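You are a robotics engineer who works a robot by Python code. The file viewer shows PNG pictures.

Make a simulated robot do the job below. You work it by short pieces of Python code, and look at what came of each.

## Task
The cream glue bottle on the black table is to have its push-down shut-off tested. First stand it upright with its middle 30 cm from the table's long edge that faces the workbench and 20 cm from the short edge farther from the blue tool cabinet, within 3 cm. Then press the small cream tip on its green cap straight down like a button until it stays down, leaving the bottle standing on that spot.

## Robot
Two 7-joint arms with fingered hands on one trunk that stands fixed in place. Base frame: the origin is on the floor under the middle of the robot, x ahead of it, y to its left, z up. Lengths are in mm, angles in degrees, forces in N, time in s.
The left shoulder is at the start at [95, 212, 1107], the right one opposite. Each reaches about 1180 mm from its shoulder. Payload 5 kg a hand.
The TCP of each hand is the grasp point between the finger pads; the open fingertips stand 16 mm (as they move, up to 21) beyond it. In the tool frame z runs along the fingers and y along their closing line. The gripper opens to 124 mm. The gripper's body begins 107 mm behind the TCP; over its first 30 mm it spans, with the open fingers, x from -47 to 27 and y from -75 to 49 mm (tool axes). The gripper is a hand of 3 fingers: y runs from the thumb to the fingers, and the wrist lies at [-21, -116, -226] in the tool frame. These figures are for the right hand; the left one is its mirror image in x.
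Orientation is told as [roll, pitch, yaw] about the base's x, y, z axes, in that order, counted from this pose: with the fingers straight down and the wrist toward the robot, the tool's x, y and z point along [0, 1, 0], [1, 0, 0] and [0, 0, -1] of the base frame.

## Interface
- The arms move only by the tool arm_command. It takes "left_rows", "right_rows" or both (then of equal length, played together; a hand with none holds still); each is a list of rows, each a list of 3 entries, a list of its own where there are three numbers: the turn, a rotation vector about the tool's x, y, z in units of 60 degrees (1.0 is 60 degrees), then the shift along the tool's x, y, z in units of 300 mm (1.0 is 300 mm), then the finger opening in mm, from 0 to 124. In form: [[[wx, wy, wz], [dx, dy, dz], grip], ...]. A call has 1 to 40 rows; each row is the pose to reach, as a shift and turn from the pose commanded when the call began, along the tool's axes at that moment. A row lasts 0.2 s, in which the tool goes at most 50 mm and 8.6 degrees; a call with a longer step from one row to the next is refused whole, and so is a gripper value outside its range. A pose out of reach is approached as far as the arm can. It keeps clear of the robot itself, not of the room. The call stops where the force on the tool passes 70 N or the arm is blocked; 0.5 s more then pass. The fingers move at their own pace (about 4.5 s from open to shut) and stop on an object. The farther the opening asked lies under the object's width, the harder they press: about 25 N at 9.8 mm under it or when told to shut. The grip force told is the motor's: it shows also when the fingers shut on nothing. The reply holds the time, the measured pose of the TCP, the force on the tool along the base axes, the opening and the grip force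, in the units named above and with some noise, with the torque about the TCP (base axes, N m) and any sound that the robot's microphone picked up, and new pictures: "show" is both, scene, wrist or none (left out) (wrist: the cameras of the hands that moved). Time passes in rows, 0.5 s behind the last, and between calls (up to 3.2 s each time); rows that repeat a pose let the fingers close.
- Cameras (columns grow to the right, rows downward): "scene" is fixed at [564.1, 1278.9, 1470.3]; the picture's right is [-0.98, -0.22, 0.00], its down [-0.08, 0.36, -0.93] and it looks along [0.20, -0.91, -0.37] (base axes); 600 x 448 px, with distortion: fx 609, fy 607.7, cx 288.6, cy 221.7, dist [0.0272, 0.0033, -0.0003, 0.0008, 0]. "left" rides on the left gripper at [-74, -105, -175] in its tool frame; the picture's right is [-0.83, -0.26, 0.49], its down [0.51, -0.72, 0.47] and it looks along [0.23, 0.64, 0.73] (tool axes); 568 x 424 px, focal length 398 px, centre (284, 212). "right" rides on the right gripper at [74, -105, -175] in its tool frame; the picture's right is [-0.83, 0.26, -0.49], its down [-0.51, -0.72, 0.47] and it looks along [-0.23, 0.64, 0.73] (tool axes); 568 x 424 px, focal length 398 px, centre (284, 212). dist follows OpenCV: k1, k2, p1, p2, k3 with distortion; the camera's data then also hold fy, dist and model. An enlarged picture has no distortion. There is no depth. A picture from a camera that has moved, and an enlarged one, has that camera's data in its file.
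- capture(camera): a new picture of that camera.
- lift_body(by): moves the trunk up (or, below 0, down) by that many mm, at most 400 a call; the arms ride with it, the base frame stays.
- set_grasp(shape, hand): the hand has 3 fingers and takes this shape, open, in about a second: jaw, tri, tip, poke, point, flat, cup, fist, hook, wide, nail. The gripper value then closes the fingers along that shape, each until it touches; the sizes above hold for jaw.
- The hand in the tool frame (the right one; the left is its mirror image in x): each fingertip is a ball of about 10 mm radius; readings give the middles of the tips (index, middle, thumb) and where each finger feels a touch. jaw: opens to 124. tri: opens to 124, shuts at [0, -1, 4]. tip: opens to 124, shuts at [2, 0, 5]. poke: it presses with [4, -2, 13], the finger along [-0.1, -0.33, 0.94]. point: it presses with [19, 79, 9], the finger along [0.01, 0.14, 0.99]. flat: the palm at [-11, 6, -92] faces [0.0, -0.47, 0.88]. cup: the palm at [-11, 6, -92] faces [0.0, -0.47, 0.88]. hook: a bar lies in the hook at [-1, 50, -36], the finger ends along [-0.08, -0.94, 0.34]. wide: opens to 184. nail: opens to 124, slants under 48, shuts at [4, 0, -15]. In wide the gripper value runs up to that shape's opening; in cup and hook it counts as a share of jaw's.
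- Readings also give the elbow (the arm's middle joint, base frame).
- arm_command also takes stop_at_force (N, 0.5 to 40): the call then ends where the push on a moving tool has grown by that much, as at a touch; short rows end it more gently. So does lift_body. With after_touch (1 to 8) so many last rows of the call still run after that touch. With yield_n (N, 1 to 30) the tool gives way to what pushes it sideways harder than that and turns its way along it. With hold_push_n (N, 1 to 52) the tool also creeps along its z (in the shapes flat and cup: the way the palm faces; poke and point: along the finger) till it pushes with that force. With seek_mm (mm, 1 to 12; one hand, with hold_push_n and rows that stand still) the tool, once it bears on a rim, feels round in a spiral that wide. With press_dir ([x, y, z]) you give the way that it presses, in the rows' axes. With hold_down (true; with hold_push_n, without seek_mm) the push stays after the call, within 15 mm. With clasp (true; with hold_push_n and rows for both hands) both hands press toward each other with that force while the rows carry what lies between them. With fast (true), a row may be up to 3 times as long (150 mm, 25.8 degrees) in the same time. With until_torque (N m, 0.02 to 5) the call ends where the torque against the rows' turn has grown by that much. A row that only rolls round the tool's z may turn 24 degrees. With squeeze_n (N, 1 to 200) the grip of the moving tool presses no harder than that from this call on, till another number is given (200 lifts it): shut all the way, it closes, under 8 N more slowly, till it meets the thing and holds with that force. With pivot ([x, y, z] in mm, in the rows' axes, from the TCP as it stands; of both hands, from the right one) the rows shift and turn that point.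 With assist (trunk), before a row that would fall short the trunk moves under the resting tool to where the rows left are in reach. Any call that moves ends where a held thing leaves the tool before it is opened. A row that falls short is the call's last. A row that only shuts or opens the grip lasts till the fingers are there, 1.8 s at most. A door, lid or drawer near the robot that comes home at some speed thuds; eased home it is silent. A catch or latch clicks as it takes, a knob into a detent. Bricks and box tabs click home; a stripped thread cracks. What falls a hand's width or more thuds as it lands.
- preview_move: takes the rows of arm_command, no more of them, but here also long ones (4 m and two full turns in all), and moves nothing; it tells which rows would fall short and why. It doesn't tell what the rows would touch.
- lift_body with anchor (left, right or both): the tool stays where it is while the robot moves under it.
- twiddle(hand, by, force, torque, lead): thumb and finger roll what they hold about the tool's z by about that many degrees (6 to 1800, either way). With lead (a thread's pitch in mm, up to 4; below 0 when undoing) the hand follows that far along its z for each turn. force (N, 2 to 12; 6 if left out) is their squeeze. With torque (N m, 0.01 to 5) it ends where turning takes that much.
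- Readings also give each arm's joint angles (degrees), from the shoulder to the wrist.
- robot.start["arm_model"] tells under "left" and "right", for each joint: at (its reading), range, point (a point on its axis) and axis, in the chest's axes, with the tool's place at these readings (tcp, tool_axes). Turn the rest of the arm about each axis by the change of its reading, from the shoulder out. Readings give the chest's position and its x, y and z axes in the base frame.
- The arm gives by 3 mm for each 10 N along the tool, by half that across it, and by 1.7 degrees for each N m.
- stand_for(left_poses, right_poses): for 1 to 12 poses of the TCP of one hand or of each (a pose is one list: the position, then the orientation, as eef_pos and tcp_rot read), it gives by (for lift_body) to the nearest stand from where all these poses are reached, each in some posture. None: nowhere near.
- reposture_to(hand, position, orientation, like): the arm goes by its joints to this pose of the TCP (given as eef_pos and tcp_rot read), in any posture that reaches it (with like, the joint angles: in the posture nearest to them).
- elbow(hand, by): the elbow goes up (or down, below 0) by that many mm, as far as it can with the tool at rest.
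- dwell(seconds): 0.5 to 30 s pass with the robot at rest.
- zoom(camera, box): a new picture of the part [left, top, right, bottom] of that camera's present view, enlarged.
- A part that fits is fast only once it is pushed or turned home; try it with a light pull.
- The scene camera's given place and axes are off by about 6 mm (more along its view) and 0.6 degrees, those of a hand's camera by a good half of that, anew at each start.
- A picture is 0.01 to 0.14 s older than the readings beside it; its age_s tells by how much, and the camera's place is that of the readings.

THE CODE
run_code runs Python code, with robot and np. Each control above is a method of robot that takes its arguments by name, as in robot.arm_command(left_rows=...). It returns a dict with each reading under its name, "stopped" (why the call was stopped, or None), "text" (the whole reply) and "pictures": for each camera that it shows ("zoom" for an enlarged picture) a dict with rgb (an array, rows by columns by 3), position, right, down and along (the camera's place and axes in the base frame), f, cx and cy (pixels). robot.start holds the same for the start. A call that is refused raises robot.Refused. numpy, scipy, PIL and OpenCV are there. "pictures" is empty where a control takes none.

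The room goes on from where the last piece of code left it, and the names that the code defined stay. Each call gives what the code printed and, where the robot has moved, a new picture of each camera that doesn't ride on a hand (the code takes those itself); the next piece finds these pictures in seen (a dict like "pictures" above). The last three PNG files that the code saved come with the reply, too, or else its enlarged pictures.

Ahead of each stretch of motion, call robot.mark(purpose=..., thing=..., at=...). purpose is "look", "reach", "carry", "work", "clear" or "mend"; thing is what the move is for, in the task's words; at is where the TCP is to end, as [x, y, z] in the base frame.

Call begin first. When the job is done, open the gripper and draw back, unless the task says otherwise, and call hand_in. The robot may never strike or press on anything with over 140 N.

Request:
begin()

```text
The code runs in /workdir/runs/start0.
time: 0.0
left_eef_pos: [479.2, 598.6, 1288.8]
left_tcp_rot: [0.0, 0.1, 0.0]
left_contact_force: [0.2, 0.8, 0.4]
left_wrist_torque: [0.04, 0.02, 0.0]
left_grip_width: 123.7
left_grasp_force: 0.0
left_shape: jaw
left_fingertips: [[-9.3, 70.1, 4.2], [16.1, 70.8, 5.2], [-0.7, -71.9, 2.5]]
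left_joint angles: [39.3, 92.0, 51.3, 102.0, 95.6, -107.6, 14.2]
left_elbow: [114.0, 688.6, 1152.9]
right_eef_pos: [687.9, 88.1, 1253.5]
right_tcp_rot: [-0.1, 0.0, 0.0]
right_contact_force: [0.4, -0.6, 0.8]
right_wrist_torque: [0.0, -0.01, -0.03]
right_grip_width: 123.8
right_grasp_force: 0.0
right_shape: jaw
right_fingertips: [[8.8, 70.6, 4.4], [-16.3, 71.6, 5.2], [-0.2, -72.3, 1.7]]
right_joint angles: [139.2, 14.8, -59.3, 96.6, 68.6, -115.2, 70.8]
right_elbow: [544.7, -304.4, 1240.1]
trunk travel left (down, up): [-297.0, 267.0]
chest position: [78.5, 0.7, 1117.6]
chest axes: [[0.818, 0.0, -0.5753], [0.0, 1.0, 0.0], [0.5753, 0.0, 0.818]]
at 0 s; pictures: scene
```

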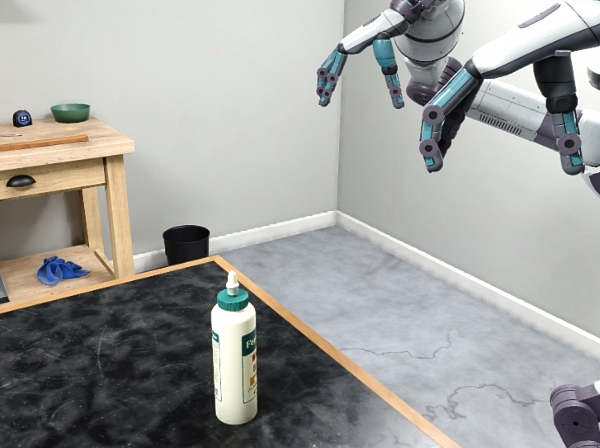

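```python
from PIL import Image
import json
def save(p,name):
    Image.fromarray(np.asarray(p['rgb']).astype(np.uint8)).save(name)
print(robot.start.keys())
print(robot.start['arm_model'])
P0={}
for c in ['scene','left','right']:
    r=robot.capture(camera=c)
    p=r['pictures'][c]; P0[c]=p
    save(p,c+'0.png')
    print(c,{k:v for k,v in p.items() if k!='rgb'})
```

```text
dict_keys(['stopped', 'text', 'time', 'left_eef_pos', 'left_tcp_rot', 'left_contact_force', 'left_wrist_torque', 'left_grip_width', 'left_grasp_force', 'left_shape', 'left_fingertips', 'left_joint angles', 'left_elbow', 'right_eef_pos', 'right_tcp_rot', 'right_contact_force', 'right_wrist_torque', 'right_grip_width', 'right_grasp_force', 'right_shape', 'right_fingertips', 'right_joint angles', 'right_elbow', 'trunk travel left (down, up)', 'chest position', 'chest axes', 'pictures', 'arm_model'])
{'left': {'at': [39.27, 91.96, 51.27, 102.03, 95.63, -107.63, 14.21], 'range': [[-66.0, 170.0], [-23.0, 147.0], [-147.0, 147.0], [2.0, 144.0], [-164.0, 164.0], [-115.0, 115.0], [-172.0, 172.0]], 'point': [[20.0, 127.9, 0.0], [20.0, 211.7, 0.0], [16.9, 355.2, 3.8], [9.3, 688.9, 48.6], [7.8, 690.7, 194.3], [6.5, 620.3, 486.3], [58.9, 620.3, 469.4]], 'axis': [[0.0, -1.0, 0.0], [0.7741, 0.0, 0.633], [0.0216, -0.9994, -0.0265], [0.9997, 0.0214, 0.0097], [0.0045, 0.2343, -0.9721], [-0.0751, -0.9693, -0.234], [-0.9517, -0.0004, 0.3071]], 'slides': [False, False, False, False, False, False, False], 'tcp': [230.9, 599.1, 368.4], 'tool_axes': [[-0.0003, 1.0, 0.0003], [0.818, 0.0001, 0.5752], [0.5752, 0.0005, -0.818]]}, 'right': {'at': [139.21, 14.83, -59.29, 96.57, 68.62, -115.17, 70.84], 'range': [[-66.0, 170.0], [-23.0, 147.0], [-147.0, 147.0], [2.0, 144.0], [-164.0, 164.0], [-115.0, 115.0], [-172.0, 172.0]], 'point':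 [[20.0, -128.0, 0.0], [20.0, -211.7, 0.0], [110.6, -248.5, 105.0], [313.4, -304.3, 368.1], [290.6, -189.2, 454.7], [196.4, 67.5, 578.8], [248.8, 67.5, 561.9]], 'axis': [[0.0, -1.0, 0.0], [0.7572, 0.0, -0.6532], [0.6315, -0.256, 0.7319], [-0.7364, -0.4937, 0.4626], [-0.3136, 0.8549, 0.4132], [0.2899, -0.3282, 0.899], [0.9517, 0.0, -0.3069]], 'slides': [False, False, False, False, False, False, False], 'tcp': [420.9, 88.8, 461.0], 'tool_axes': [[0.0, 1.0, 0.0001], [0.8179, 0.0, 0.5754], [0.5754, 0.0001, -0.8179]]}}
scene {'position': array([ 564.1, 1278.9, 1470.3]), 'right': array([-0.9755, -0.22  ,  0.    ]), 'down': array([-0.0807,  0.3579, -0.9303]), 'along': array([ 0.2047, -0.9075, -0.3669]), 'f': 609.0, 'cx': 288.6, 'cy': 221.7, 'fy': 607.7, 'dist': array([ 0.0272,  0.0033, -0.0003,  0.0008,  0.    ]), 'model': 'radial', 'age_s': 0.076}
left {'position': array([ 373.1,  524.9, 1462.5]), 'right': array([-0.2614, -0.8297, -0.4933]), 'down': array([-0.7209,  0.5076, -0.472 ]), 'along': array([ 0.642 ,  0.2322, -0.7308]), 'f': 397.9, 'cx': 284.0, 'cy': 212.0, 'age_s': 0.08}
right {'position': array([ 582.7,  162.5, 1428.5]), 'right': array([ 0.2618, -0.8309,  0.491 ]), 'down': array([-0.7227, -0.5059, -0.4708]), 'along': array([ 0.6397, -0.2316, -0.7329]), 'f': 397.9, 'cx': 284.0, 'cy': 212.0, 'age_s': 0.092}
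at 0 s; pictures: scene0.png, left0.png, right0.png
```

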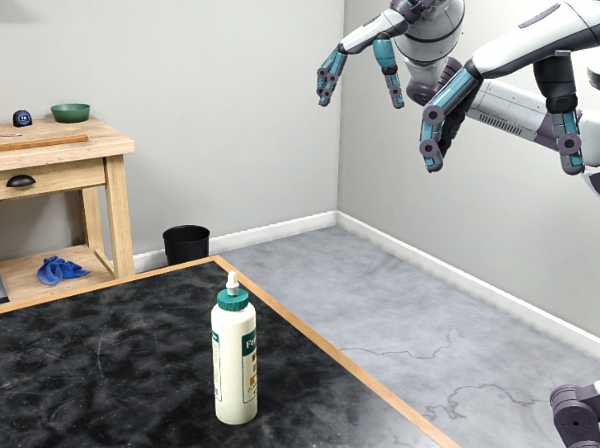

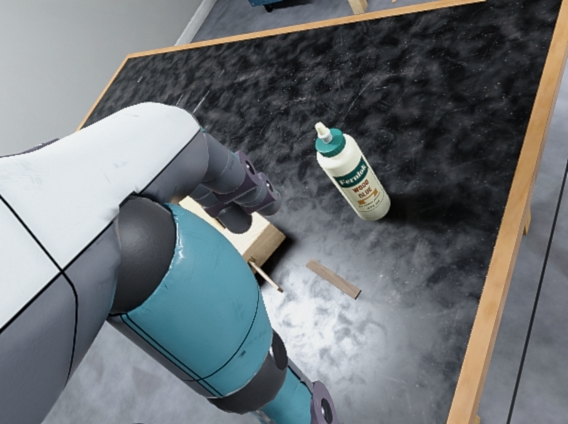

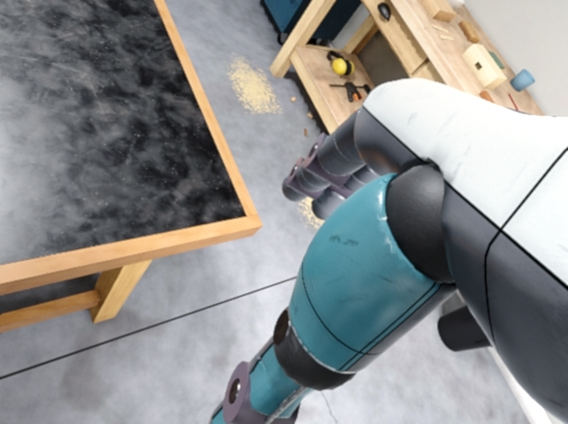

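```python
import cv2
def ray(p,u,v):
    if 'dist' in p and p.get('dist') is not None:
        K=np.array([[p['f'],0,p['cx']],[0,p.get('fy',p['f']),p['cy']],[0,0,1]])
        x,y=cv2.undistortPoints(np.array([[[u,v]]],float),K,np.array(p['dist'],float))[0,0]
    else:
        x=(u-p['cx'])/p['f']; y=(v-p['cy'])/p.get('fy',p['f'])
    d=np.array(p['along'])+x*np.array(p['right'])+y*np.array(p['down'])
    return np.array(p['position'],float),d/np.linalg.norm(d)
def tri(*rs):
    A=np.zeros((3,3));b=np.zeros(3)
    for o,d in rs:
        M=np.eye(3)-np.outer(d,d);A+=M;b+=M@o
    X=np.linalg.solve(A,b)
    return X,[round(float(np.linalg.norm(np.cross(X-o,d))),1) for o,d in rs]
def onz(p,u,v,z):
    o,d=ray(p,u,v);return o+d*(z-o[2])/d[2]
def proj(p,X):
    d=np.array(X,float)-p['position']
    x,y=d@p['right']/(d@p['along']),d@p['down']/(d@p['along'])
    if p.get('dist') is not None:
        k1,k2,p1,p2,k3=p['dist'];r2=x*x+y*y;s=1+k1*r2+k2*r2*r2
        x,y=x*s+2*p1*x*y+p2*(r2+2*x*x),y*s+p1*(r2+2*y*y)+2*p2*x*y
    return np.array([p['cx']+p['f']*x,p['cy']+p.get('fy',p['f'])*y])
np.set_printoptions(precision=1,suppress=True)
print('corner',tri(ray(P0['scene'],218,255),ray(P0['right'],261,225)))
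print('tip',tri(ray(P0['scene'],232,272),ray(P0['left'],318,124)))
Z={}
for n,c,b in [('sb','scene',[160,260,310,435]),('lb','left',[290,110,420,230]),('sc','scene',[170,235,270,310])]:
    r=robot.zoom(camera=c,box=b);Z[n]=r['pictures']['zoom'];save(Z[n],n+'.png')
    print(n,Z[n]['rgb'].shape,{k:v for k,v in Z[n].items() if k!='rgb'})
```

```text
corner (array([1023.4,   15.7,  858.4]), [0.3, 0.3])
tip (array([ 807.7,  551.8, 1092.2]), [2.0, 2.0])
sb (447, 600, 3) {'position': array([ 564.1, 1278.9, 1470.3]), 'right': array([-1. , -0.2,  0. ]), 'down': array([-0.1,  0.4, -0.9]), 'along': array([ 0.2, -0.9, -0.4]), 'f': 1557.5, 'cx': 436.9, 'cy': -98.2, 'age_s': 0.076}
lb (424, 568, 3) {'position': array([ 373.1,  524.9, 1462.5]), 'right': array([-0.3, -0.8, -0.5]), 'down': array([-0.7,  0.5, -0.5]), 'along': array([ 0.6,  0.2, -0.7]), 'f': 1406.0, 'cx': 33.1, 'cy': 360.4, 'age_s': 0.08}
sc (447, 600, 3) {'position': array([ 564.1, 1278.9, 1470.3]), 'right': array([-1. , -0.2,  0. ]), 'down': array([-0.1,  0.4, -0.9]), 'along': array([ 0.2, -0.9, -0.4]), 'f': 3624.0, 'cx': 708.0, 'cy': -79.5, 'age_s': 0.076}
at 0 s; pictures: sb.png, lb.png, sc.png
```

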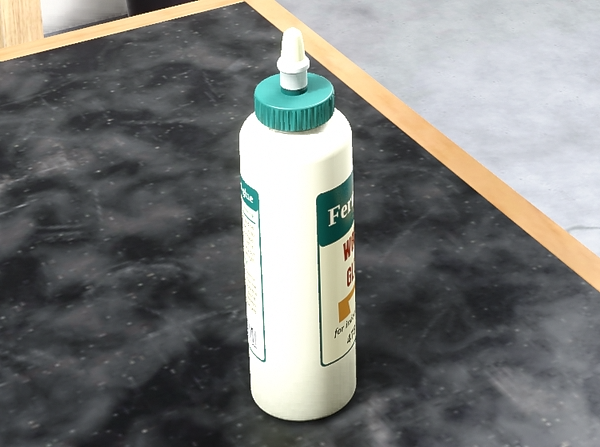

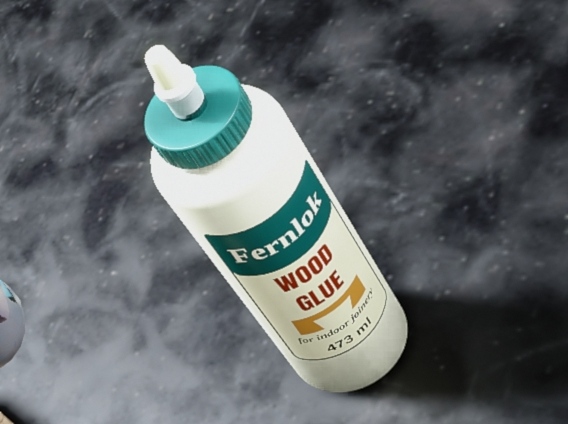

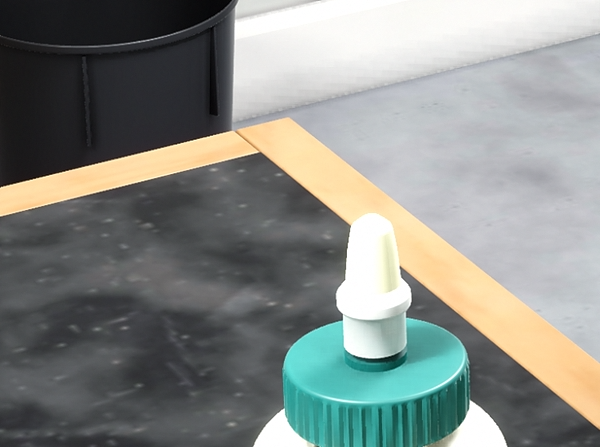

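```python
np.set_printoptions(precision=3,suppress=True)
def ortho(p,z,x0=200,x1=2600,y0=-700,y1=1900,s=3):
    xs=np.arange(x1,x0,-s);ys=np.arange(y1,y0,-s)
    X,Y=np.meshgrid(xs,ys,indexing='ij')
    D=np.stack([X,Y,np.full_like(X,z)],-1)-p['position']
    w=D@p['along'];x=D@p['right']/w;y=D@p['down']/w
    if p.get('dist') is not None:
        k1,k2,p1,p2,k3=p['dist'];r2=x*x+y*y;sc=1+k1*r2+k2*r2*r2
        x,y=x*sc+2*p1*x*y+p2*(r2+2*x*x),y*sc+p1*(r2+2*y*y)+2*p2*x*y
    u=p['cx']+p['f']*x;v=p['cy']+p.get('fy',p['f'])*y
    u[w<=0]=-1
    return cv2.remap(np.asarray(p['rgb']).astype(np.uint8),u.astype(np.float32),v.astype(np.float32),cv2.INTER_LINEAR)
for c in P0: 
    im=ortho(P0[c],858)
    for x in range(200,2600,200):
        cv2.line(im,(0,(2600-x)//3),(10,(2600-x)//3),(255,0,0));cv2.putText(im,str(x),(12,(2600-x)//3),0,0.4,(255,0,0))
    for y in range(-600,1900,200):
        cv2.line(im,((1900-y)//3,0),((1900-y)//3,10),(255,0,0));cv2.putText(im,str(y),((1900-y)//3,22),0,0.4,(255,0,0))
    Image.fromarray(im).save('o_'+c+'.png')
```

```text
at 0 s; pictures: o_scene.png, o_left.png, o_right.png
```

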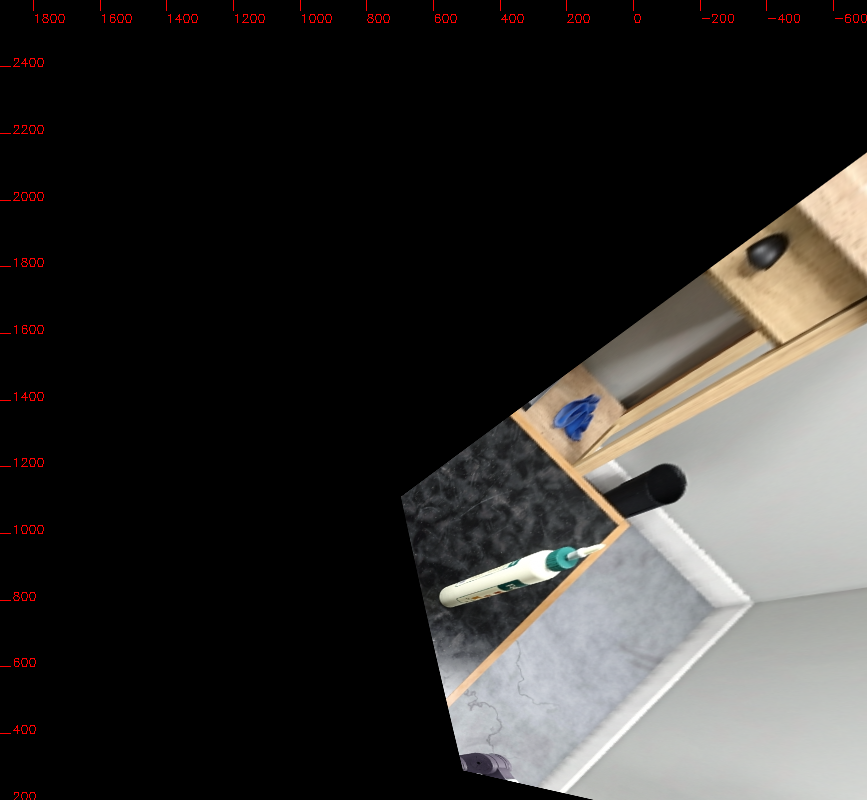

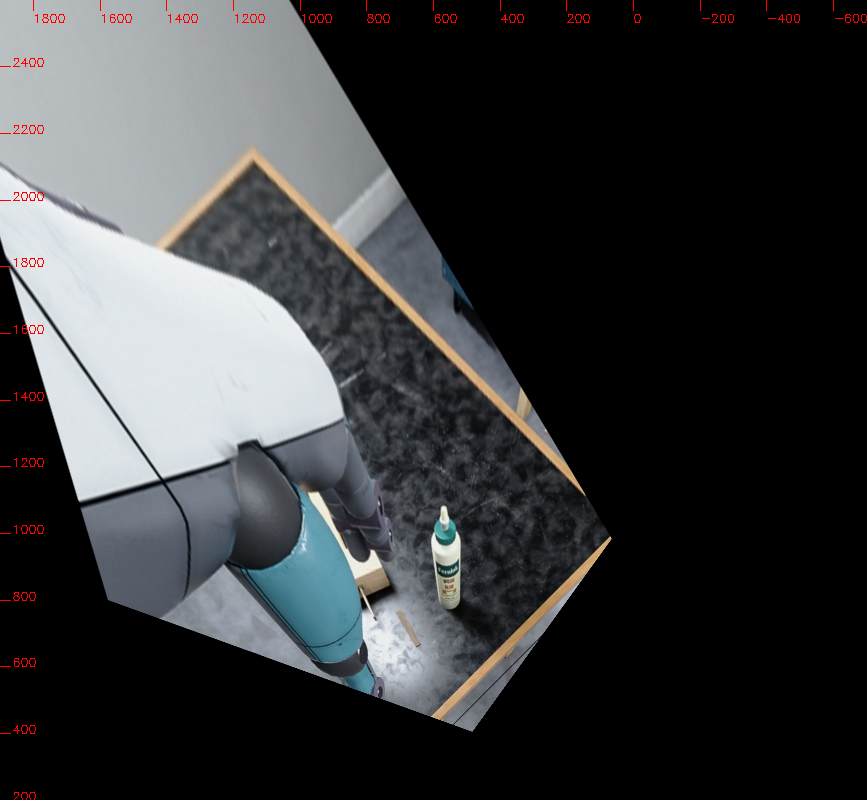

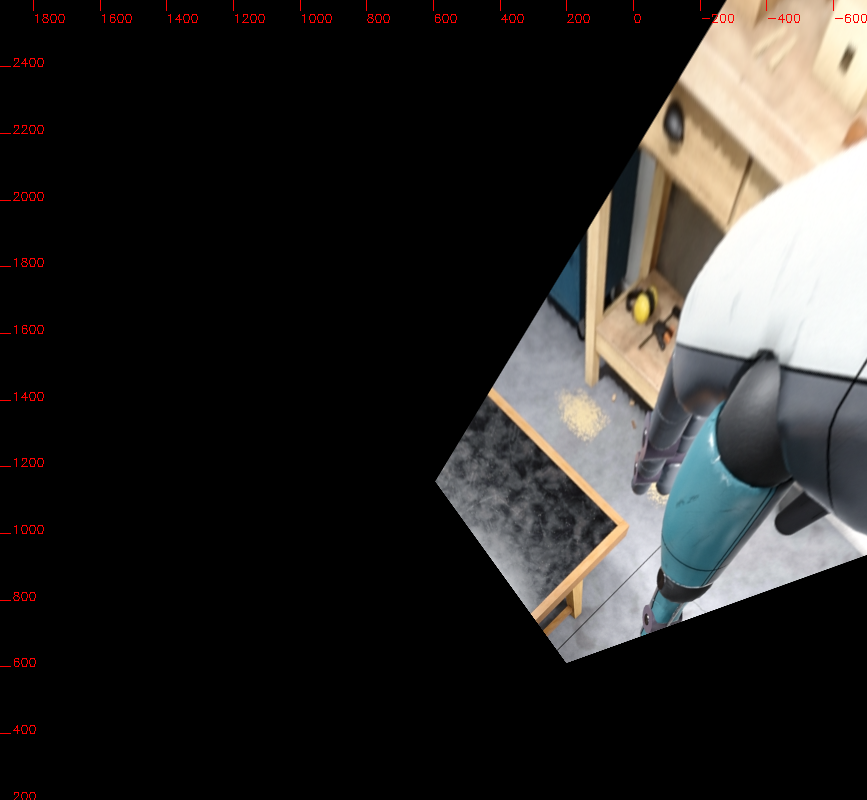

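```python
print('cabinet foot',onz(P0['right'],280,43,0),onz(P0['left'],268,11,0))
print('bench foot',onz(P0['right'],278,76,0))
for n,c,b in [('rc','right',[180,160,300,250]),('lo','left',[160,170,400,350]),('lf','left',[20,300,300,424])]:
    r=robot.zoom(camera=c,box=b);Z[n]=r['pictures']['zoom'];save(Z[n],n+'.png')
```

```text
cabinet foot [3089.859  140.254    0.   ] [3519.738  553.213    0.   ]
bench foot [2759.195   48.698    0.   ]
at 0 s; pictures: rc.png, lo.png, lf.png
```

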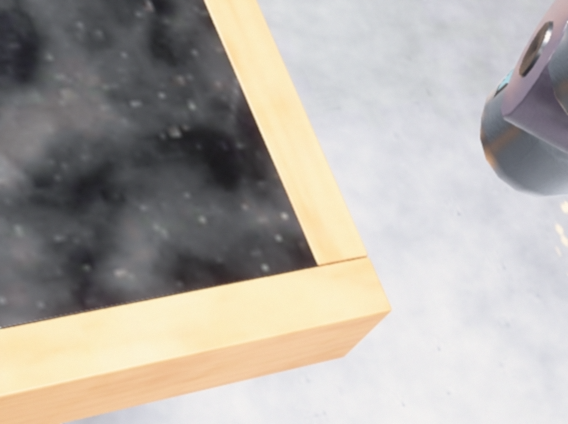

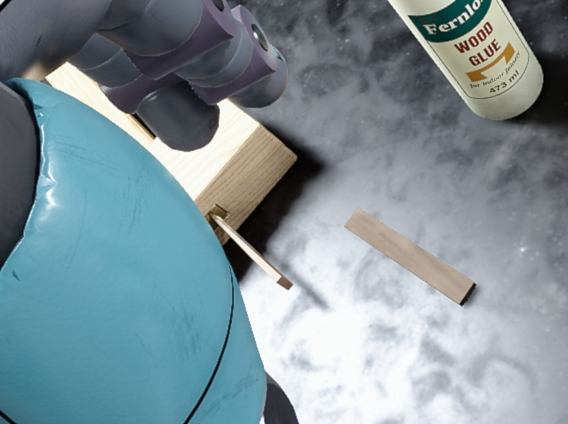

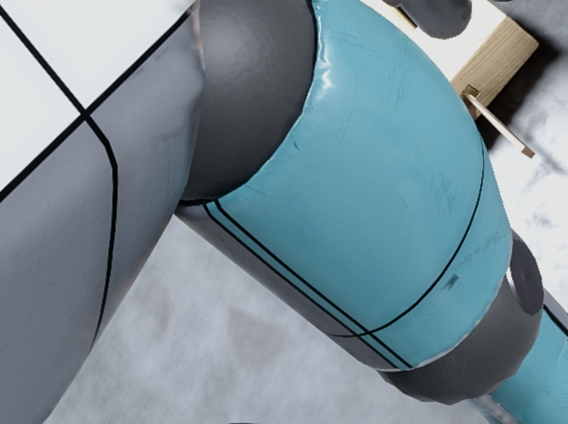

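```python
np.set_printoptions(precision=2,suppress=True)
print('outer',tri(ray(Z['sc'],289,117),ray(Z['rc'],391,310)))
print('inner',tri(ray(Z['sc'],260,152),ray(Z['rc'],318,265)))
print('joint',tri(ray(Z['sc'],235,130),ray(Z['rc'],367,256)))
print('tip',tri(ray(Z['sc'],371,218),ray(Z['lb'],156,53)))
print('cap top centre',tri(ray(Z['sc'],376,361),ray(Z['lb'],192,109)))
# edges
def edge_pts(p,a,b,z,n=30,w=6):
    im=np.asarray(p['rgb']).astype(np.float32); ch=im[...,0]-im[...,2]
    a=np.array(a,float);b=np.array(b,float);d=(b-a)/np.linalg.norm(b-a);nn=np.array([-d[1],d[0]])
    out=[]
    from scipy.ndimage import map_coordinates,gaussian_filter1d
    for t in np.linspace(0,1,n):
        c=a+(b-a)*t;s=np.arange(-w,w,0.1)
        pr=map_coordinates(ch,[c[1]+s*nn[1],c[0]+s*nn[0]],order=1,mode='nearest')
        g=np.abs(gaussian_filter1d(pr,6,order=1));q=c+s[np.argmax(g)]*nn
        out.append(q)
    return np.array(out)
C=np.array([1023.,16,858]);U=np.array([1,1,0])/2**.5;V=np.array([-1,1,0])/2**.5
E={}
for c,dn,d,t0,t1 in [('scene','long',U,30,450),('scene','short',V,200,720),('right','long',U,40,540),('left','long',U,250,1500),('left','short',V,150,780)]:
    p=P0[c];q=edge_pts(p,proj(p,C+d*t0),proj(p,C+d*t1),858,w=3);E[c,dn]=q
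    for z in (850,858,866):
        W=np.array([onz(p,*k,z) for k in q])-C
        al=W@d;off=W@(V if dn=='long' else U)
        k=np.polyfit(al,off,1);print(c,dn,z,'slope deg %.2f off0 %.1f off300 %.1f res %.1f'%(np.degrees(k[0]),k[1],np.polyval(k,250),np.std(off-np.polyval(k,al))))
# bottle base
for z in (850,858,866):
    for n,pts in [('sb',[(253,400),(262,411),(280,418),(303,420),(328,416),(347,406),(355,392)]),('lb',[(305,381),(322,390),(345,392),(370,386),(392,370),(404,350),(408,330)])]:
        W=np.array([onz(Z[n],*k,z)[:2] for k in pts])
        A=np.c_[2*W,np.ones(len(W))];s=np.linalg.lstsq(A,(W**2).sum(1),rcond=None)[0]
        print(z,n,s[:2],np.sqrt(s[2]+s[:2]@s[:2]))
```

```text
outer (array([1024.31,   11.89,  857.61]), [0.4, 0.4])
inner (array([1024.95,   45.83,  857.57]), [0.6, 0.6])
joint (array([1041.17,   29.28,  857.96]), [0.5, 0.5])
tip (array([ 807.18,  551.47, 1091.76]), [3.1, 3.1])
cap top centre (array([ 807.25,  552.25, 1054.86]), [2.6, 2.6])
scene long 850 slope deg -0.04 off0 -21.3 off300 -21.5 res 4.5
scene long 858 slope deg -0.04 off0 -5.4 off300 -5.5 res 4.4
scene long 866 slope deg -0.04 off0 10.6 off300 10.5 res 4.3
scene short 850 slope deg -0.14 off0 -9.0 off300 -9.6 res 0.2
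scene short 858 slope deg -0.14 off0 -1.5 off300 -2.1 res 0.1
scene short 866 slope deg -0.14 off0 5.9 off300 5.3 res 0.1
right long 850 slope deg -0.09 off0 -9.5 off300 -9.9 res 0.1
right long 858 slope deg -0.09 off0 -3.7 off300 -4.1 res 0.1
right long 866 slope deg -0.09 off0 2.2 off300 1.8 res 0.1
left long 850 slope deg -0.42 off0 -7.5 off300 -9.3 res 1.2
left long 858 slope deg -0.42 off0 3.3 off300 1.5 res 1.1
left long 866 slope deg -0.42 off0 14.1 off300 12.3 res 1.1
left short 850 slope deg 0.04 off0 0.6 off300 0.8 res 1.9
left short 858 slope deg 0.04 off0 -0.7 off300 -0.5 res 1.9
left short 866 slope deg 0.04 off0 -2.0 off300 -1.8 res 1.9
850 sb [813.08 542.48] 32.726189014947686
850 lb [808.68 552.99] 31.046274310356626
858 sb [809.87 551.98] 32.304119835372255
858 lb [802.99 552.63] 30.640771952025073
866 sb [806.66 561.48] 31.882050655751815
866 lb [797.3  552.26] 30.235269593694824
at 0 s; pictures: none, as the robot has not moved
```

```python
from scipy.spatial.transform import Rotation as Ro, Slerp
R0=np.array([[0,1,0],[1,0,0],[0,0,-1.]]).T
def R_of(rpy): return Ro.from_euler('xyz',rpy,degrees=True).as_matrix()@R0
def rpy_of(R): return Ro.from_matrix(R@R0.T).as_euler('xyz',degrees=True)
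def side(psi,tilt):
    a,t=np.radians([psi,tilt])
    z=np.array([np.cos(a)*np.cos(t),np.sin(a)*np.cos(t),-np.sin(t)]);y=np.array([-np.sin(a),np.cos(a),0])
    return np.c_[np.cross(y,z),y,z]
def rows_of(p0,Rc,poses,grips):
    return [[(np.degrees(Ro.from_matrix(Rc.T@R).as_rotvec())/60).tolist(),(Rc.T@(p-p0)/300).tolist(),float(g)] for (p,R),g in zip(poses,grips)]
def ease(n):
    t=np.arange(1,n+1)/n;return 0.5-0.5*np.cos(np.pi*t)
def bez(P,s):
    P=[np.array(p,float) for p in P]
    while len(P)>1:P=[a+(b-a)*s for a,b in zip(P,P[1:])]
    return P[0]
def path(P,Ra,Rb,n,rend=1.0):
    sl=Slerp([0,1],Ro.from_matrix([Ra,Rb]))
    return [(bez(P,s),sl(min(1,s/rend)).as_matrix()) for s in ease(n)]
def steps(p0,Ra,poses):
    L=[(p0,Ra)]+poses
    return max(np.linalg.norm(a[0]-b[0]) for a,b in zip(L,L[1:])),max(np.degrees(Ro.from_matrix(a[1].T@b[1]).magnitude()) for a,b in zip(L,L[1:]))
S=robot.start
cmd={h:(np.array(S[h+'_eef_pos'],float),R_of(S[h+'_tcp_rot'])) for h in('left','right')}
B=np.array([806,552,858.]);T=np.array([953.3,366.6,858.]);H=122
for psi,tilt in [(-30,0),(-30,10),(-20,10),(-45,10),(-10,10)]:
    Rg=side(psi,tilt);pg=B+[0,0,H]-4*Rg[:,2];pre=pg-110*Rg[:,2];pt=pg+T-B
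    p0,Ra=cmd['left']
    poses=path([p0,pre],Ra,Rg,20)+[(pg,Rg),(pg+[0,0,30],Rg),(pt+[0,0,30],Rg),(pt,Rg)]
    r=robot.preview_move(left_rows=rows_of(p0,Ra,poses,[124]*len(poses)))
    print(psi,tilt,rpy_of(Rg),np.degrees(Ro.from_matrix(Ra.T@Rg).magnitude()),r['text'])
print(r.keys())
fd=np.array([-0.1,-0.33,0.94]);fd/=np.linalg.norm(fd);pk=np.array([4,-2,13.])
def poke_R(yaw,frac=1.0):
    d=R0@fd;ax=np.cross(d,[0,0,-1]);ang=np.arcsin(np.linalg.norm(ax))
    return Ro.from_euler('z',yaw,degrees=True).as_matrix()@Ro.from_rotvec(ax/np.linalg.norm(ax)*ang*frac).as_matrix()@R0
for yaw in (0,20,35,50):
  for fr in (0,1):
    Rp=poke_R(yaw,fr);pp=T+[0,0,236]-Rp@pk;p0,Ra=cmd['right']
    poses=path([p0,pp+[0,0,40]],Ra,Rp,12)+[(pp-[0,0,25],Rp)]
    r=robot.preview_move(right_rows=rows_of(p0,Ra,poses,[124]*len(poses)))
    print(yaw,fr,rpy_of(Rp),r['text'])
```

```text
-30 0 [-90.   0.  60.] 104.5222605712911 every row is in reach
left fingertips at the last pose, as now bent (base frame): [[989.0, 429.0, 988.0], [990.0, 428.0, 963.0], [916.0, 306.0, 979.0]]
-30 10 [-80.   0.  60.] 96.92145897533962 every row is in reach
left fingertips at the last pose, as now bent (base frame): [[991.0, 428.0, 988.0], [988.0, 430.0, 963.0], [916.0, 306.0, 979.0]]
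-20 10 [-80.   0.  70.] 102.31453399951525 every row is in reach
left fingertips at the last pose, as now bent (base frame): [[980.0, 433.0, 988.0], [976.0, 435.0, 963.0], [927.0, 300.0, 979.0]]
-45 10 [-80.   0.  45.] 89.93336393072076 every row is in reach
left fingertips at the last pose, as now bent (base frame): [[1005.0, 416.0, 988.0], [1003.0, 419.0, 963.0], [902.0, 318.0, 979.0]]
-10 10 [-80.   0.  80.] 108.18713409601193 every row is in reach
left fingertips at the last pose, as now bent (base frame): [[968.0, 437.0, 988.0], [965.0, 438.0, 963.0], [939.0, 297.0, 979.0]]
dict_keys(['stopped', 'text', 'every row is in reach', 'left fingertips at the last pose, as now bent (base frame)', 'pictures'])
0 0 [0. 0. 0.] right hand would fall short: row 10, 11, 12, 13 (row 10: joint 2 at its end (1 is at the shoulder); short by 30.0 mm and 0.0 degrees; no clear posture reaches the last pose from here; it does with the tool turned by [21.0, -21.0, 0.0] degrees about the base axes; with assist the robot looks for a place from which the rows are in reach)
right fingertips at the last pose, as now bent (base frame): [[1026.0, 373.0, 1079.0], [1027.0, 348.0, 1078.0], [883.0, 364.0, 1081.0]]
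0 1 [  6.07 -19.24  -1.03] every row is in reach
right fingertips at the last pose, as now bent (base frame): [[1019.0, 370.0, 1103.0], [1021.0, 346.0, 1100.0], [884.0, 364.0, 1057.0]]
20 0 [ 0.  0. 20.] right hand would fall short: row 10, 11, 12, 13 (row 10: joint 2 at its end (1 is at the shoulder); short by 17.0 mm and 1.0 degrees; no clear posture reaches the last pose from here; it does with the tool turned by [27.0, -13.0, 0.0] degrees about the base axes; with assist the robot looks for a place from which the rows are in reach)
right fingertips at the last pose, as now bent (base frame): [[1020.0, 397.0, 1079.0], [1030.0, 374.0, 1078.0], [889.0, 340.0, 1081.0]]
20 1 [  6.07 -19.24  18.97] every row is in reach
right fingertips at the last pose, as now bent (base frame): [[1014.0, 393.0, 1103.0], [1024.0, 370.0, 1100.0], [889.0, 340.0, 1057.0]]
35 0 [ 0.  0. 35.] right hand would fall short: row 10, 11, 12, 13 (row 10: joint 2 at its end (1 is at the shoulder); short by 17.0 mm and 1.0 degrees; no clear posture reaches the last pose from here; it does with the tool turned by [17.0, -25.0, 0.0] degrees about the base axes; with assist the robot looks for a place from which the rows are in reach)
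right fingertips at the last pose, as now bent (base frame): [[1010.0, 414.0, 1079.0], [1025.0, 394.0, 1078.0], [898.0, 324.0, 1081.0]]
35 1 [  6.07 -19.24  33.97] every row is in reach
right fingertips at the last pose, as now bent (base frame): [[1006.0, 408.0, 1103.0], [1021.0, 388.0, 1100.0], [898.0, 325.0, 1056.0]]
50 0 [ 0.  0. 50.] right hand would fall short: row 10, 11, 12, 13 (row 10: joint 2 at its end (1 is at the shoulder); short by 25.0 mm and 3.0 degrees; no clear posture reaches the last pose from here; it does with the tool turned by [23.0, -19.0, 0.0] degrees about the base axes; with assist the robot looks for a place from which the rows are in reach)
right fingertips at the last pose, as now bent (base frame): [[996.0, 427.0, 1079.0], [1016.0, 412.0, 1078.0], [911.0, 311.0, 1081.0]]
50 1 [  6.07 -19.24  48.97] every row is in reach
right fingertips at the last pose, as now bent (base frame): [[994.0, 420.0, 1103.0], [1014.0, 405.0, 1100.0], [912.0, 312.0, 1056.0]]
at 0 s; pictures: scene
```

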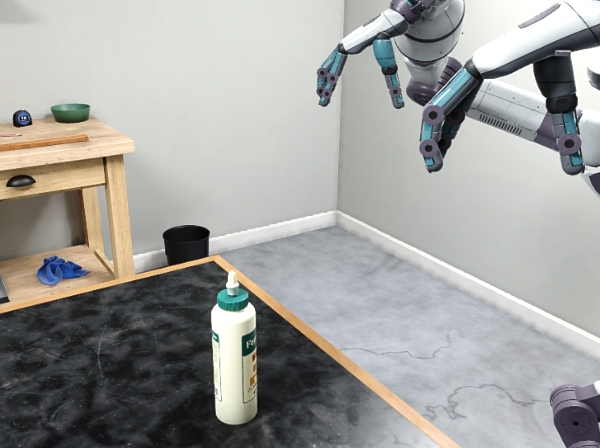

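```python
AM=robot.start['arm_model']
def fk(h,q,st=S):
    m=AM[h];Rm=np.eye(3);t=np.zeros(3);pts=[]
    for i in range(7):
        p=np.array(m['point'][i]);a=np.array(m['axis'][i]);a=a/np.linalg.norm(a)
        pts.append(Rm@p+t)
        Ri=Ro.from_rotvec(a*np.radians(q[i]-m['at'][i])).as_matrix()
        t=Rm@(p-Ri@p)+t;Rm=Rm@Ri
    Cx=np.array(st['chest axes']).T;cp=np.array(st['chest position'])
    return Cx@(Rm@m['tcp']+t)+cp,Cx@Rm@np.array(m['tool_axes']).T,np.array(pts)@Cx.T+cp
def ik(h,q,p,R,st=S):
    q=np.array(q,float)
    def err(q):
        a,b,_=fk(h,q,st);return np.r_[p-a,300*Ro.from_matrix(R@b.T).as_rotvec()]
    for _ in range(8):
        e=err(q);J=np.array([(e-err(q+np.eye(7)[i]*0.01))/0.01 for i in range(7)]).T
        q=q+J.T@np.linalg.solve(J@J.T+0.01*np.eye(6),e)
    return q
np.set_printoptions(precision=0,suppress=True,linewidth=200)
for psi,tilt in [(-30,10),(-20,10),(-45,10)]:
    Rg=side(psi,tilt);pg=B+[0,0,H]-4*Rg[:,2];pre=pg-110*Rg[:,2];pt=pg+T-B
    p0,Ra=cmd['left'];q=S['left_joint angles']
    poses=path([p0,pre],Ra,Rg,20)+path([pre,pg],Rg,Rg,5)+path([pg,pt],Rg,Rg,10)
    print(psi,tilt)
    for i,(p,R) in enumerate(poses):
        q=ik('left',q,p,R)
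        if i%5==4:
            pts=fk('left',q)[2];print(i,p,q,'elbow',pts[3],'w',pts[5],pts[6])
np.set_printoptions(precision=1,suppress=True,linewidth=200)
print(fk('right',S['right_joint angles'])[2])
```

```text
-30 10
4 [ 513.  600. 1246.] [  39.   85.   51.  105.   92. -101.   24.] elbow [ 119.  691. 1091.] w [ 370.  645. 1452.] [ 408.  642. 1412.]
9 [ 594.  603. 1144.] [ 37.  64.  49. 113.  78. -84.  45.] elbow [125. 655. 923.] w [ 389.  671. 1278.] [ 436.  666. 1251.]
14 [ 675.  607. 1042.] [ 38.  42.  42. 116.  58. -64.  65.] elbow [137. 553. 771.] w [ 429.  645. 1092.] [ 482.  647. 1079.]
19 [ 709.  608. 1000.] [ 40.  32.  39. 116.  48. -56.  73.] elbow [159. 486. 717.] w [ 455.  621. 1018.] [ 509.  628. 1010.]
24 [803. 554. 981.] [ 50.  28.  27. 110.  36. -53.  76.] elbow [229. 455. 714.] w [549. 567. 999.] [603. 574. 991.]
29 [876. 461. 981.] [ 58.  21.  17. 108.  23. -53.  80.] elbow [297. 393. 710.] w [623. 474. 999.] [677. 481. 991.]
34 [950. 369. 981.] [ 65.  13.  10. 102.  10. -52.  83.] elbow [357. 323. 720.] w [696. 381. 999.] [751. 388. 991.]
-20 10
4 [ 512.  597. 1246.] [  39.   84.   51.  106.   91. -101.   25.] elbow [ 119.  691. 1086.] w [ 365.  637. 1450.] [ 403.  635. 1411.]
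9 [ 590.  594. 1144.] [ 37.  62.  50. 118.  72. -84.  50.] elbow [125. 648. 908.] w [ 376.  641. 1273.] [ 424.  641. 1248.]
14 [ 668.  592. 1042.] [ 38.  39.  41. 124.  44. -66.  75.] elbow [140. 530. 749.] w [ 418.  592. 1089.] [ 471.  602. 1077.]
19 [ 701.  590. 1000.] [ 41.  27.  36. 123.  30. -59.  83.] elbow [169. 446. 694.] w [ 449.  559. 1018.] [ 501.  575. 1010.]
24 [802. 553. 981.] [ 51.  23.  25. 114.  19. -55.  84.] elbow [244. 415. 698.] w [551. 522. 999.] [603. 538. 991.]
29 [876. 461. 981.] [ 59.  15.  16. 111.   5. -55.  87.] elbow [309. 348. 698.] w [624. 429. 999.] [676. 445. 991.]
34 [950. 368. 981.] [ 65.   7.   9. 104.  -7. -53.  90.] elbow [364. 275. 714.] w [698. 336. 999.] [750. 353. 991.]
-45 10
4 [ 515.  603. 1246.] [  38.   86.   50.  103.   94. -101.   22.] elbow [ 118.  692. 1099.] w [ 379.  655. 1455.] [ 416.  650. 1414.]
9 [ 603.  615. 1144.] [ 37.  68.  47. 105.  88. -82.  37.] elbow [123. 667. 954.] w [ 414.  711. 1285.] [ 460.  700. 1257.]
14 [ 690.  627. 1042.] [ 38.  50.  40. 104.  79. -62.  50.] elbow [137. 595. 820.] w [ 460.  720. 1096.] [ 512.  710. 1082.]
19 [ 727.  631. 1000.] [ 40.  42.  37. 102.  76. -53.  55.] elbow [153. 551. 771.] w [ 485.  709. 1018.] [ 539.  702. 1010.]
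24 [803. 555. 981.] [ 47.  39.  24. 102.  64. -48.  62.] elbow [203. 528. 761.] w [562. 633. 999.] [616. 625. 991.]
29 [877. 462. 981.] [ 57.  34.  13. 101.  50. -47.  70.] elbow [271. 484. 752.] w [635. 540. 999.] [689. 533. 991.]
34 [951. 369. 981.] [ 65.  26.   5.  97.  37. -47.  74.] elbow [342. 421. 752.] w [709. 447. 999.] [763. 440. 991.]
[[  94.9 -127.3 1106.1]
 [  94.9 -211.  1106.1]
 [ 229.4 -247.7 1139.8]
 [ 546.7 -303.4 1238.3]
 [ 577.8 -188.2 1322.2]
 [ 571.9   68.6 1477.8]
 [ 605.    68.6 1433.9]]
at 0 s; pictures: none, as the robot has not moved
```

```python
r=robot.zoom(camera='scene',box=[390,10,600,190]);p=r['pictures']['zoom'];im=np.asarray(p['rgb']).astype(np.uint8).copy()
p0,Ra=cmd['left']
for z in (0,-25,-50,-75,-100):
    for y in (-31,0,31):
        u=proj(p,p0+Ra@[0,y,z]);cv2.circle(im,tuple(int(round(k)) for k in u),2,(255,0,0),-1)
for t in S['left_fingertips']:
    u=proj(p,p0+Ra@t);cv2.circle(im,tuple(int(round(k)) for k in u),2,(255,255,0),-1)
Image.fromarray(im).save('hand.png')
r=robot.zoom(camera='scene',box=[160,260,310,435]);p=r['pictures']['zoom'];im=np.asarray(p['rgb']).astype(np.uint8).copy()
for h in (100,120,140,160,170,180,200,236):
    for s in (-31,0,31):
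        u=proj(p,np.array([809.5,552,858+h])+s*p['right']);cv2.circle(im,tuple(int(round(k)) for k in u),2,(255,0,0),-1)
    cv2.putText(im,str(h),(int(u[0])+8,int(u[1])+4),0,0.4,(255,0,0))
Image.fromarray(im).save('bot.png')
np.set_printoptions(precision=0,suppress=True,linewidth=200)
for rpy in [(-35,0,10),(-35,0,25),(0,0,10)]:
    Rg=R_of(rpy);pg=B+[0,0,140]-6*Rg[:,2];pre=pg-130*Rg[:,2];pt=pg+T-B
    q=S['left_joint angles'];Rp=R_of([-6,-19,rpy[2]])
    poses=path([p0,pre],Ra,Rg,10)+path([pre,pg],Rg,Rg,5)+path([pg,pt],Rg,Rg,5)+path([pt,pt-160*Rg[:,2],T+[0,0,300]],Rg,Rp,10)+path([T+[0,0,300],T+[0,0,230]],Rp,Rp,5)
    print(rpy,robot.preview_move(left_rows=rows_of(p0,Ra,poses,[124]*len(poses)))['text'])
    for i,(pp,R) in enumerate(poses):
        q=ik('left',q,pp,R)
        if i%5==4:
            pts=fk('left',q)[2];print(i,pp,q,'elbow',pts[3],'w',pts[5],pts[6])
np.set_printoptions(precision=1,suppress=True,linewidth=200)
```

```text
(-35, 0, 10) every row is in reach
left fingertips at the last pose, as now bent (base frame): [[1022.0, 370.0, 1107.0], [1019.0, 394.0, 1104.0], [887.0, 355.0, 1062.0]]
4 [ 636.  614. 1199.] [ 26.  96.  41.  90. 105. -81.  17.] elbow [ 134.  686. 1173.] w [ 510.  691. 1406.] [ 545.  681. 1365.]
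9 [ 792.  629. 1109.] [ -2. 109.  39.  70. 135. -57.   6.] elbow [ 223.  658. 1229.] w [ 653.  753. 1282.] [ 690.  734. 1246.]
14 [ 805.  555. 1003.] [ -7. 107.  36.  82. 132. -42.  11.] elbow [ 224.  663. 1207.] w [ 666.  680. 1175.] [ 703.  661. 1139.]
19 [ 953.  370. 1003.] [-21. 131.  41.  75. 140. -30.  20.] elbow [ 385.  559. 1267.] w [ 813.  494. 1175.] [ 850.  475. 1139.]
24 [ 945.  414. 1107.] [ -5. 135.  28.  78. 127. -28.  28.] elbow [ 346.  537. 1355.] w [ 781.  483. 1289.] [ 822.  476. 1254.]
29 [ 953.  367. 1158.] [  5. 154.  10.  85. 114. -16.  49.] elbow [ 345.  415. 1462.] w [ 767.  379. 1330.] [ 812.  382. 1300.]
34 [ 953.  367. 1088.] [  2. 163.  -1.  89. 111.  -2.  61.] elbow [ 376.  354. 1468.] w [ 767.  379. 1260.] [ 812.  382. 1230.]
(-35, 0, 25) every row is in reach
left fingertips at the last pose, as now bent (base frame): [[1019.0, 388.0, 1107.0], [1010.0, 410.0, 1104.0], [893.0, 339.0, 1062.0]]
4 [ 626.  611. 1199.] [ 29.  92.  42.  95.  97. -83.  27.] elbow [ 127.  689. 1148.] w [ 487.  670. 1404.] [ 524.  665. 1363.]
9 [ 773.  623. 1109.] [ 10. 102.  34.  84. 111. -52.  35.] elbow [ 172.  676. 1201.] w [ 606.  707. 1282.] [ 647.  698. 1246.]
14 [ 805.  555. 1003.] [  1. 104.  30.  92. 106. -36.  43.] elbow [ 197.  671. 1203.] w [ 638.  639. 1175.] [ 678.  630. 1139.]
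19 [ 952.  370. 1003.] [-15. 132.  34.  84. 109. -23.  63.] elbow [ 371.  553. 1300.] w [ 785.  454. 1175.] [ 826.  445. 1139.]
24 [ 933.  411. 1107.] [ -0. 138.  24.  86.  98. -30.  69.] elbow [ 333.  524. 1383.] w [ 756.  435. 1289.] [ 799.  438. 1254.]
29 [ 953.  367. 1158.] [  2. 151.  20.  86.  86. -35.  81.] elbow [ 354.  431. 1446.] w [ 770.  330. 1330.] [ 813.  345. 1300.]
34 [ 953.  367. 1088.] [ -1. 152.  17.  90.  75. -32.  94.] elbow [ 373.  430. 1431.] w [ 770.  330. 1260.] [ 813.  345. 1230.]
(0, 0, 10) every row is in reach
left fingertips at the last pose, as now bent (base frame): [[1022.0, 370.0, 1107.0], [1019.0, 394.0, 1104.0], [887.0, 355.0, 1062.0]]
4 [ 643.  575. 1211.] [ 24. 103.  41.  98.  94. -83.  21.] elbow [ 146.  674. 1226.] w [ 526.  586. 1437.] [ 559.  589. 1393.]
9 [ 806.  552. 1134.] [  3. 119.  40.  85.  98. -62.  26.] elbow [ 254.  620. 1304.] w [ 688.  553. 1360.] [ 721.  559. 1316.]
14 [ 806.  552. 1004.] [ -3. 115.  35.  91.  90. -52.  33.] elbow [ 255.  637. 1262.] w [ 688.  553. 1230.] [ 721.  559. 1186.]
19 [ 953.  367. 1004.] [-19. 140.  42.  77.  97. -47.  44.] elbow [ 420.  499. 1311.] w [ 836.  367. 1230.] [ 868.  373. 1186.]
24 [ 953.  367. 1122.] [-11. 138.  44.  79.  94. -46.  46.] elbow [ 379.  514. 1347.] w [ 799.  373. 1324.] [ 839.  378. 1287.]
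29 [ 953.  367. 1158.] [ -7. 135.  42.  85.  83. -39.  56.] elbow [ 352.  534. 1353.] w [ 767.  379. 1330.] [ 812.  382. 1300.]
34 [ 953.  367. 1088.] [-10. 134.  40.  89.  74. -35.  65.] elbow [ 361.  541. 1333.] w [ 767.  379. 1260.] [ 812.  382. 1230.]
at 0 s; pictures: scene, hand.png, bot.png
```

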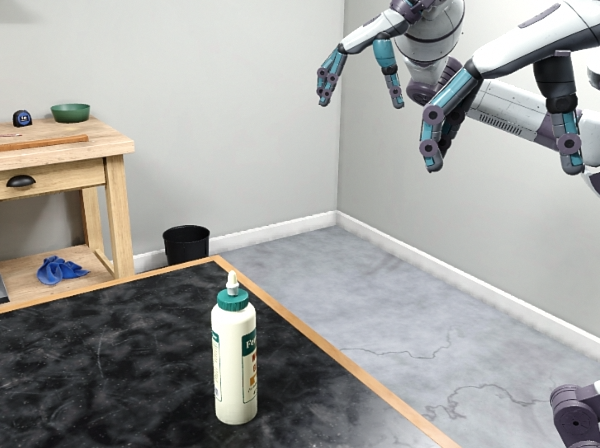

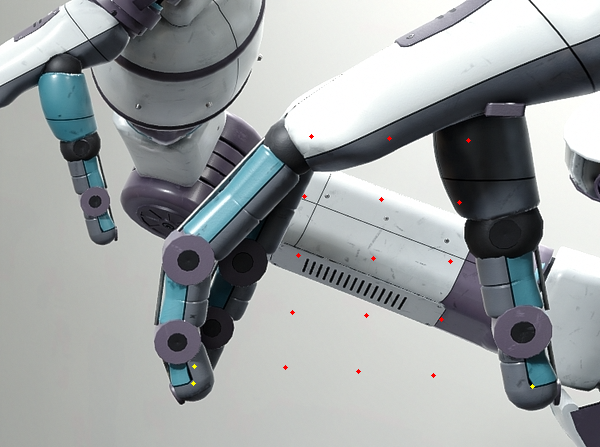

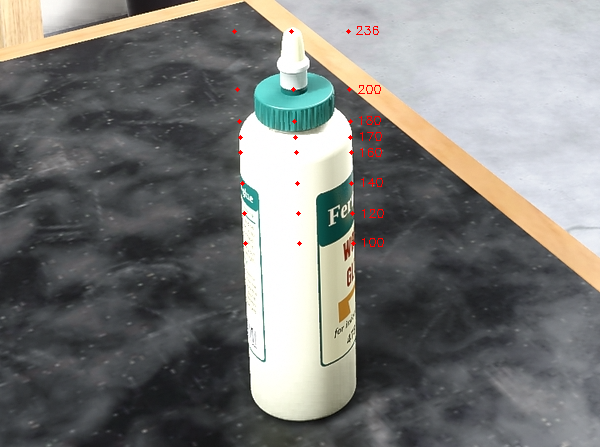

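```python
def go(h,poses,grips,**kw):
    p0,Ra=cmd[h]
    if np.isscalar(grips):grips=[grips]*len(poses)
    r=robot.arm_command(**{h+'_rows':rows_of(p0,Ra,poses,grips)},**kw)
    cmd[h]=poses[-1] if not r['stopped'] else (np.array(r[h+'_eef_pos'],float),R_of(r[h+'_tcp_rot']))
    print('stopped:',r['stopped']);print('\n'.join(l for l in r['text'].split('\n') if not l.startswith('right' if h=='left' else 'left')))
    return r
Rg=R_of([-40,0,12]);H=135
pg=B+[0,0,H]-Rg@[2,0,5];pre=pg-120*Rg[:,2]
p0,Ra=cmd['left']
poses=path([p0,(p0+pre)/2+[30,20,15],pre],Ra,Rg,15)
print(pg,pre,steps(p0,Ra,poses))
robot.mark(purpose='reach',thing='cream glue bottle',at=pg.tolist())
r=go('left',poses,124,show='wrist');L1=r['pictures']['left'];save(L1,'l1.png')
print(proj(L1,B+[0,0,236]),proj(L1,B))
```

```text
[805.7 553.6 998.1] [ 789.6  629.1 1090. ] (np.float64(38.6601743037162), np.float64(4.358907564904151))
stopped: None
time: 3.5
left_eef_pos: [790.6, 630.2, 1088.6]
left_tcp_rot: [-40.0, -0.1, 11.9]
left_contact_force: [0.4, -0.4, -1.0]
left_wrist_torque: [-0.03, -0.01, 0.0]
left_grip_width: 123.7
left_grasp_force: 0.1
left_shape: jaw
left_fingertips: [[-9.3, 70.1, 4.2], [15.6, 72.6, 4.4], [-0.7, -71.9, 2.5]]
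left_joint angles: [-2.9, 106.4, 38.4, 71.0, 138.7, -53.5, 6.0]
left_elbow: [213.1, 663.7, 1213.0]
left joints allow a turn about the tool's z of: [80.0, -120.0]
trunk travel left (down, up): [-297.0, 267.0]
chest position: [78.6, 0.7, 1117.6]
chest axes: [[0.8179, 0.0, -0.5753], [0.0, 1.0, 0.0], [0.5753, 0.0, 0.8179]]
[408.9 268.7] [319.6 406.5]
at 4 s; pictures: scene, l1.png
```

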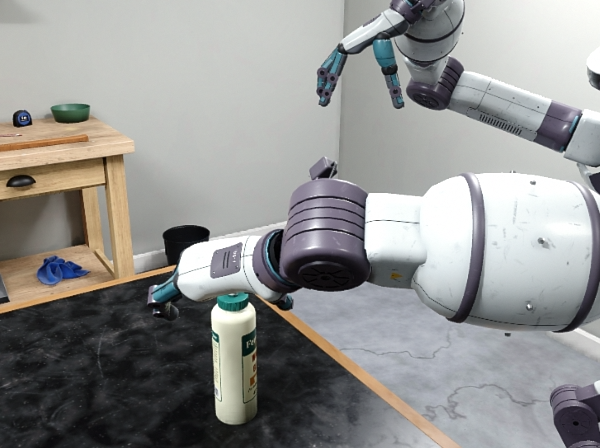

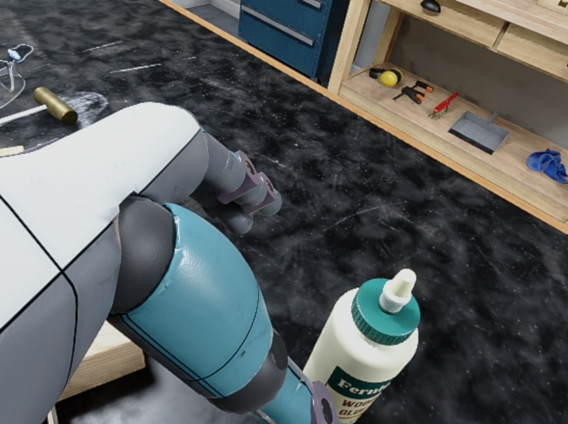

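```python
r=robot.zoom(camera='left',box=[330,255,450,355]);Z['l1']=r['pictures']['zoom'];save(Z['l1'],'l1z.png')
print(proj(L1,T))
```

```text
[441.4 287.6]
at 4 s; pictures: l1z.png
```

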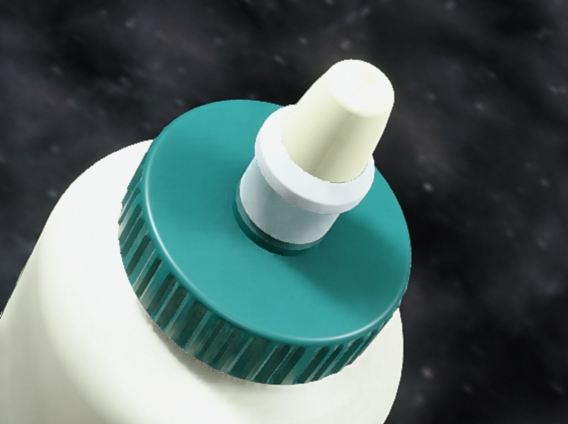

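```python
print('tip',tri(ray(Z['l1'],369,77),ray(Z['lb'],156,51)),tri(ray(Z['l1'],369,77),ray(Z['sc'],371,216)))
print('cap',tri(ray(Z['l1'],279,216),ray(Z['lb'],192,109)),tri(ray(Z['l1'],279,216),ray(Z['sc'],376,361)))
for z in (1090,1093,1096):print(onz(Z['l1'],369,77,z),onz(Z['l1'],279,216,z-37))
```

```text
tip (array([ 803.9,  551.3, 1091.9]), [0.4, 0.4]) (array([ 807.4,  550.1, 1092.5]), [2.7, 2.7])
cap (array([ 802.7,  552.1, 1056.6]), [0.8, 0.8]) (array([ 807.7,  549.5, 1054.2]), [2.4, 2.4])
[ 805.8  549.8 1090. ] [ 805.6  549.6 1053. ]
[ 803.6  551.6 1093. ] [ 803.8  551.1 1056. ]
[ 801.4  553.5 1096. ] [ 802.   552.7 1059. ]
at 4 s; pictures: none, as the robot has not moved
```

```python
B=np.array([804.5,551.2,858.]);pg=B+[0,0,H]-Rg@[2,0,5]
p0,Ra=cmd['left']
poses=path([p0,pg],Ra,Rg,9);gr=list(np.linspace(124,92,10)[1:])
poses+=[(pg,Rg)]*3;gr+=[45,45,45]
robot.mark(purpose='reach',thing='cream glue bottle',at=pg.tolist())
rg=go('left',poses,gr,squeeze_n=18,show='wrist');L2=rg['pictures']['left'];save(L2,'l2.png')
```

```text
stopped: None
time: 7.5
left_eef_pos: [806.1, 553.1, 997.8]
left_tcp_rot: [-39.8, -0.1, 11.9]
left_contact_force: [1.2, -0.1, -0.4]
left_mean force: [1.07, 0.12, 0.04]
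left_wrist_torque: [0.03, -0.02, -0.01]
left_grip_width: 54.0
left_grasp_force: 18.3
left_shape: jaw
left_fingertips: [[-9.1, 37.8, 5.1], [16.2, 36.8, 4.8], [0.4, -37.9, 4.2]]
left_touch: [[-8.2, 30.9, 4.3], [13.6, 29.8, 6.5], [-1.2, -30.7, 3.1]]
left_joint angles: [-7.5, 105.6, 35.8, 82.7, 136.0, -39.6, 10.1]
left_elbow: [218.1, 667.7, 1197.3]
left joints allow a turn about the tool's z of: [100.0, -140.0]
trunk travel left (down, up): [-297.0, 267.0]
chest position: [78.6, 0.7, 1117.6]
chest axes: [[0.8179, 0.0, -0.5753], [0.0, 1.0, 0.0], [0.5753, 0.0, 0.8179]]
at 7 s; pictures: scene, l2.png
```

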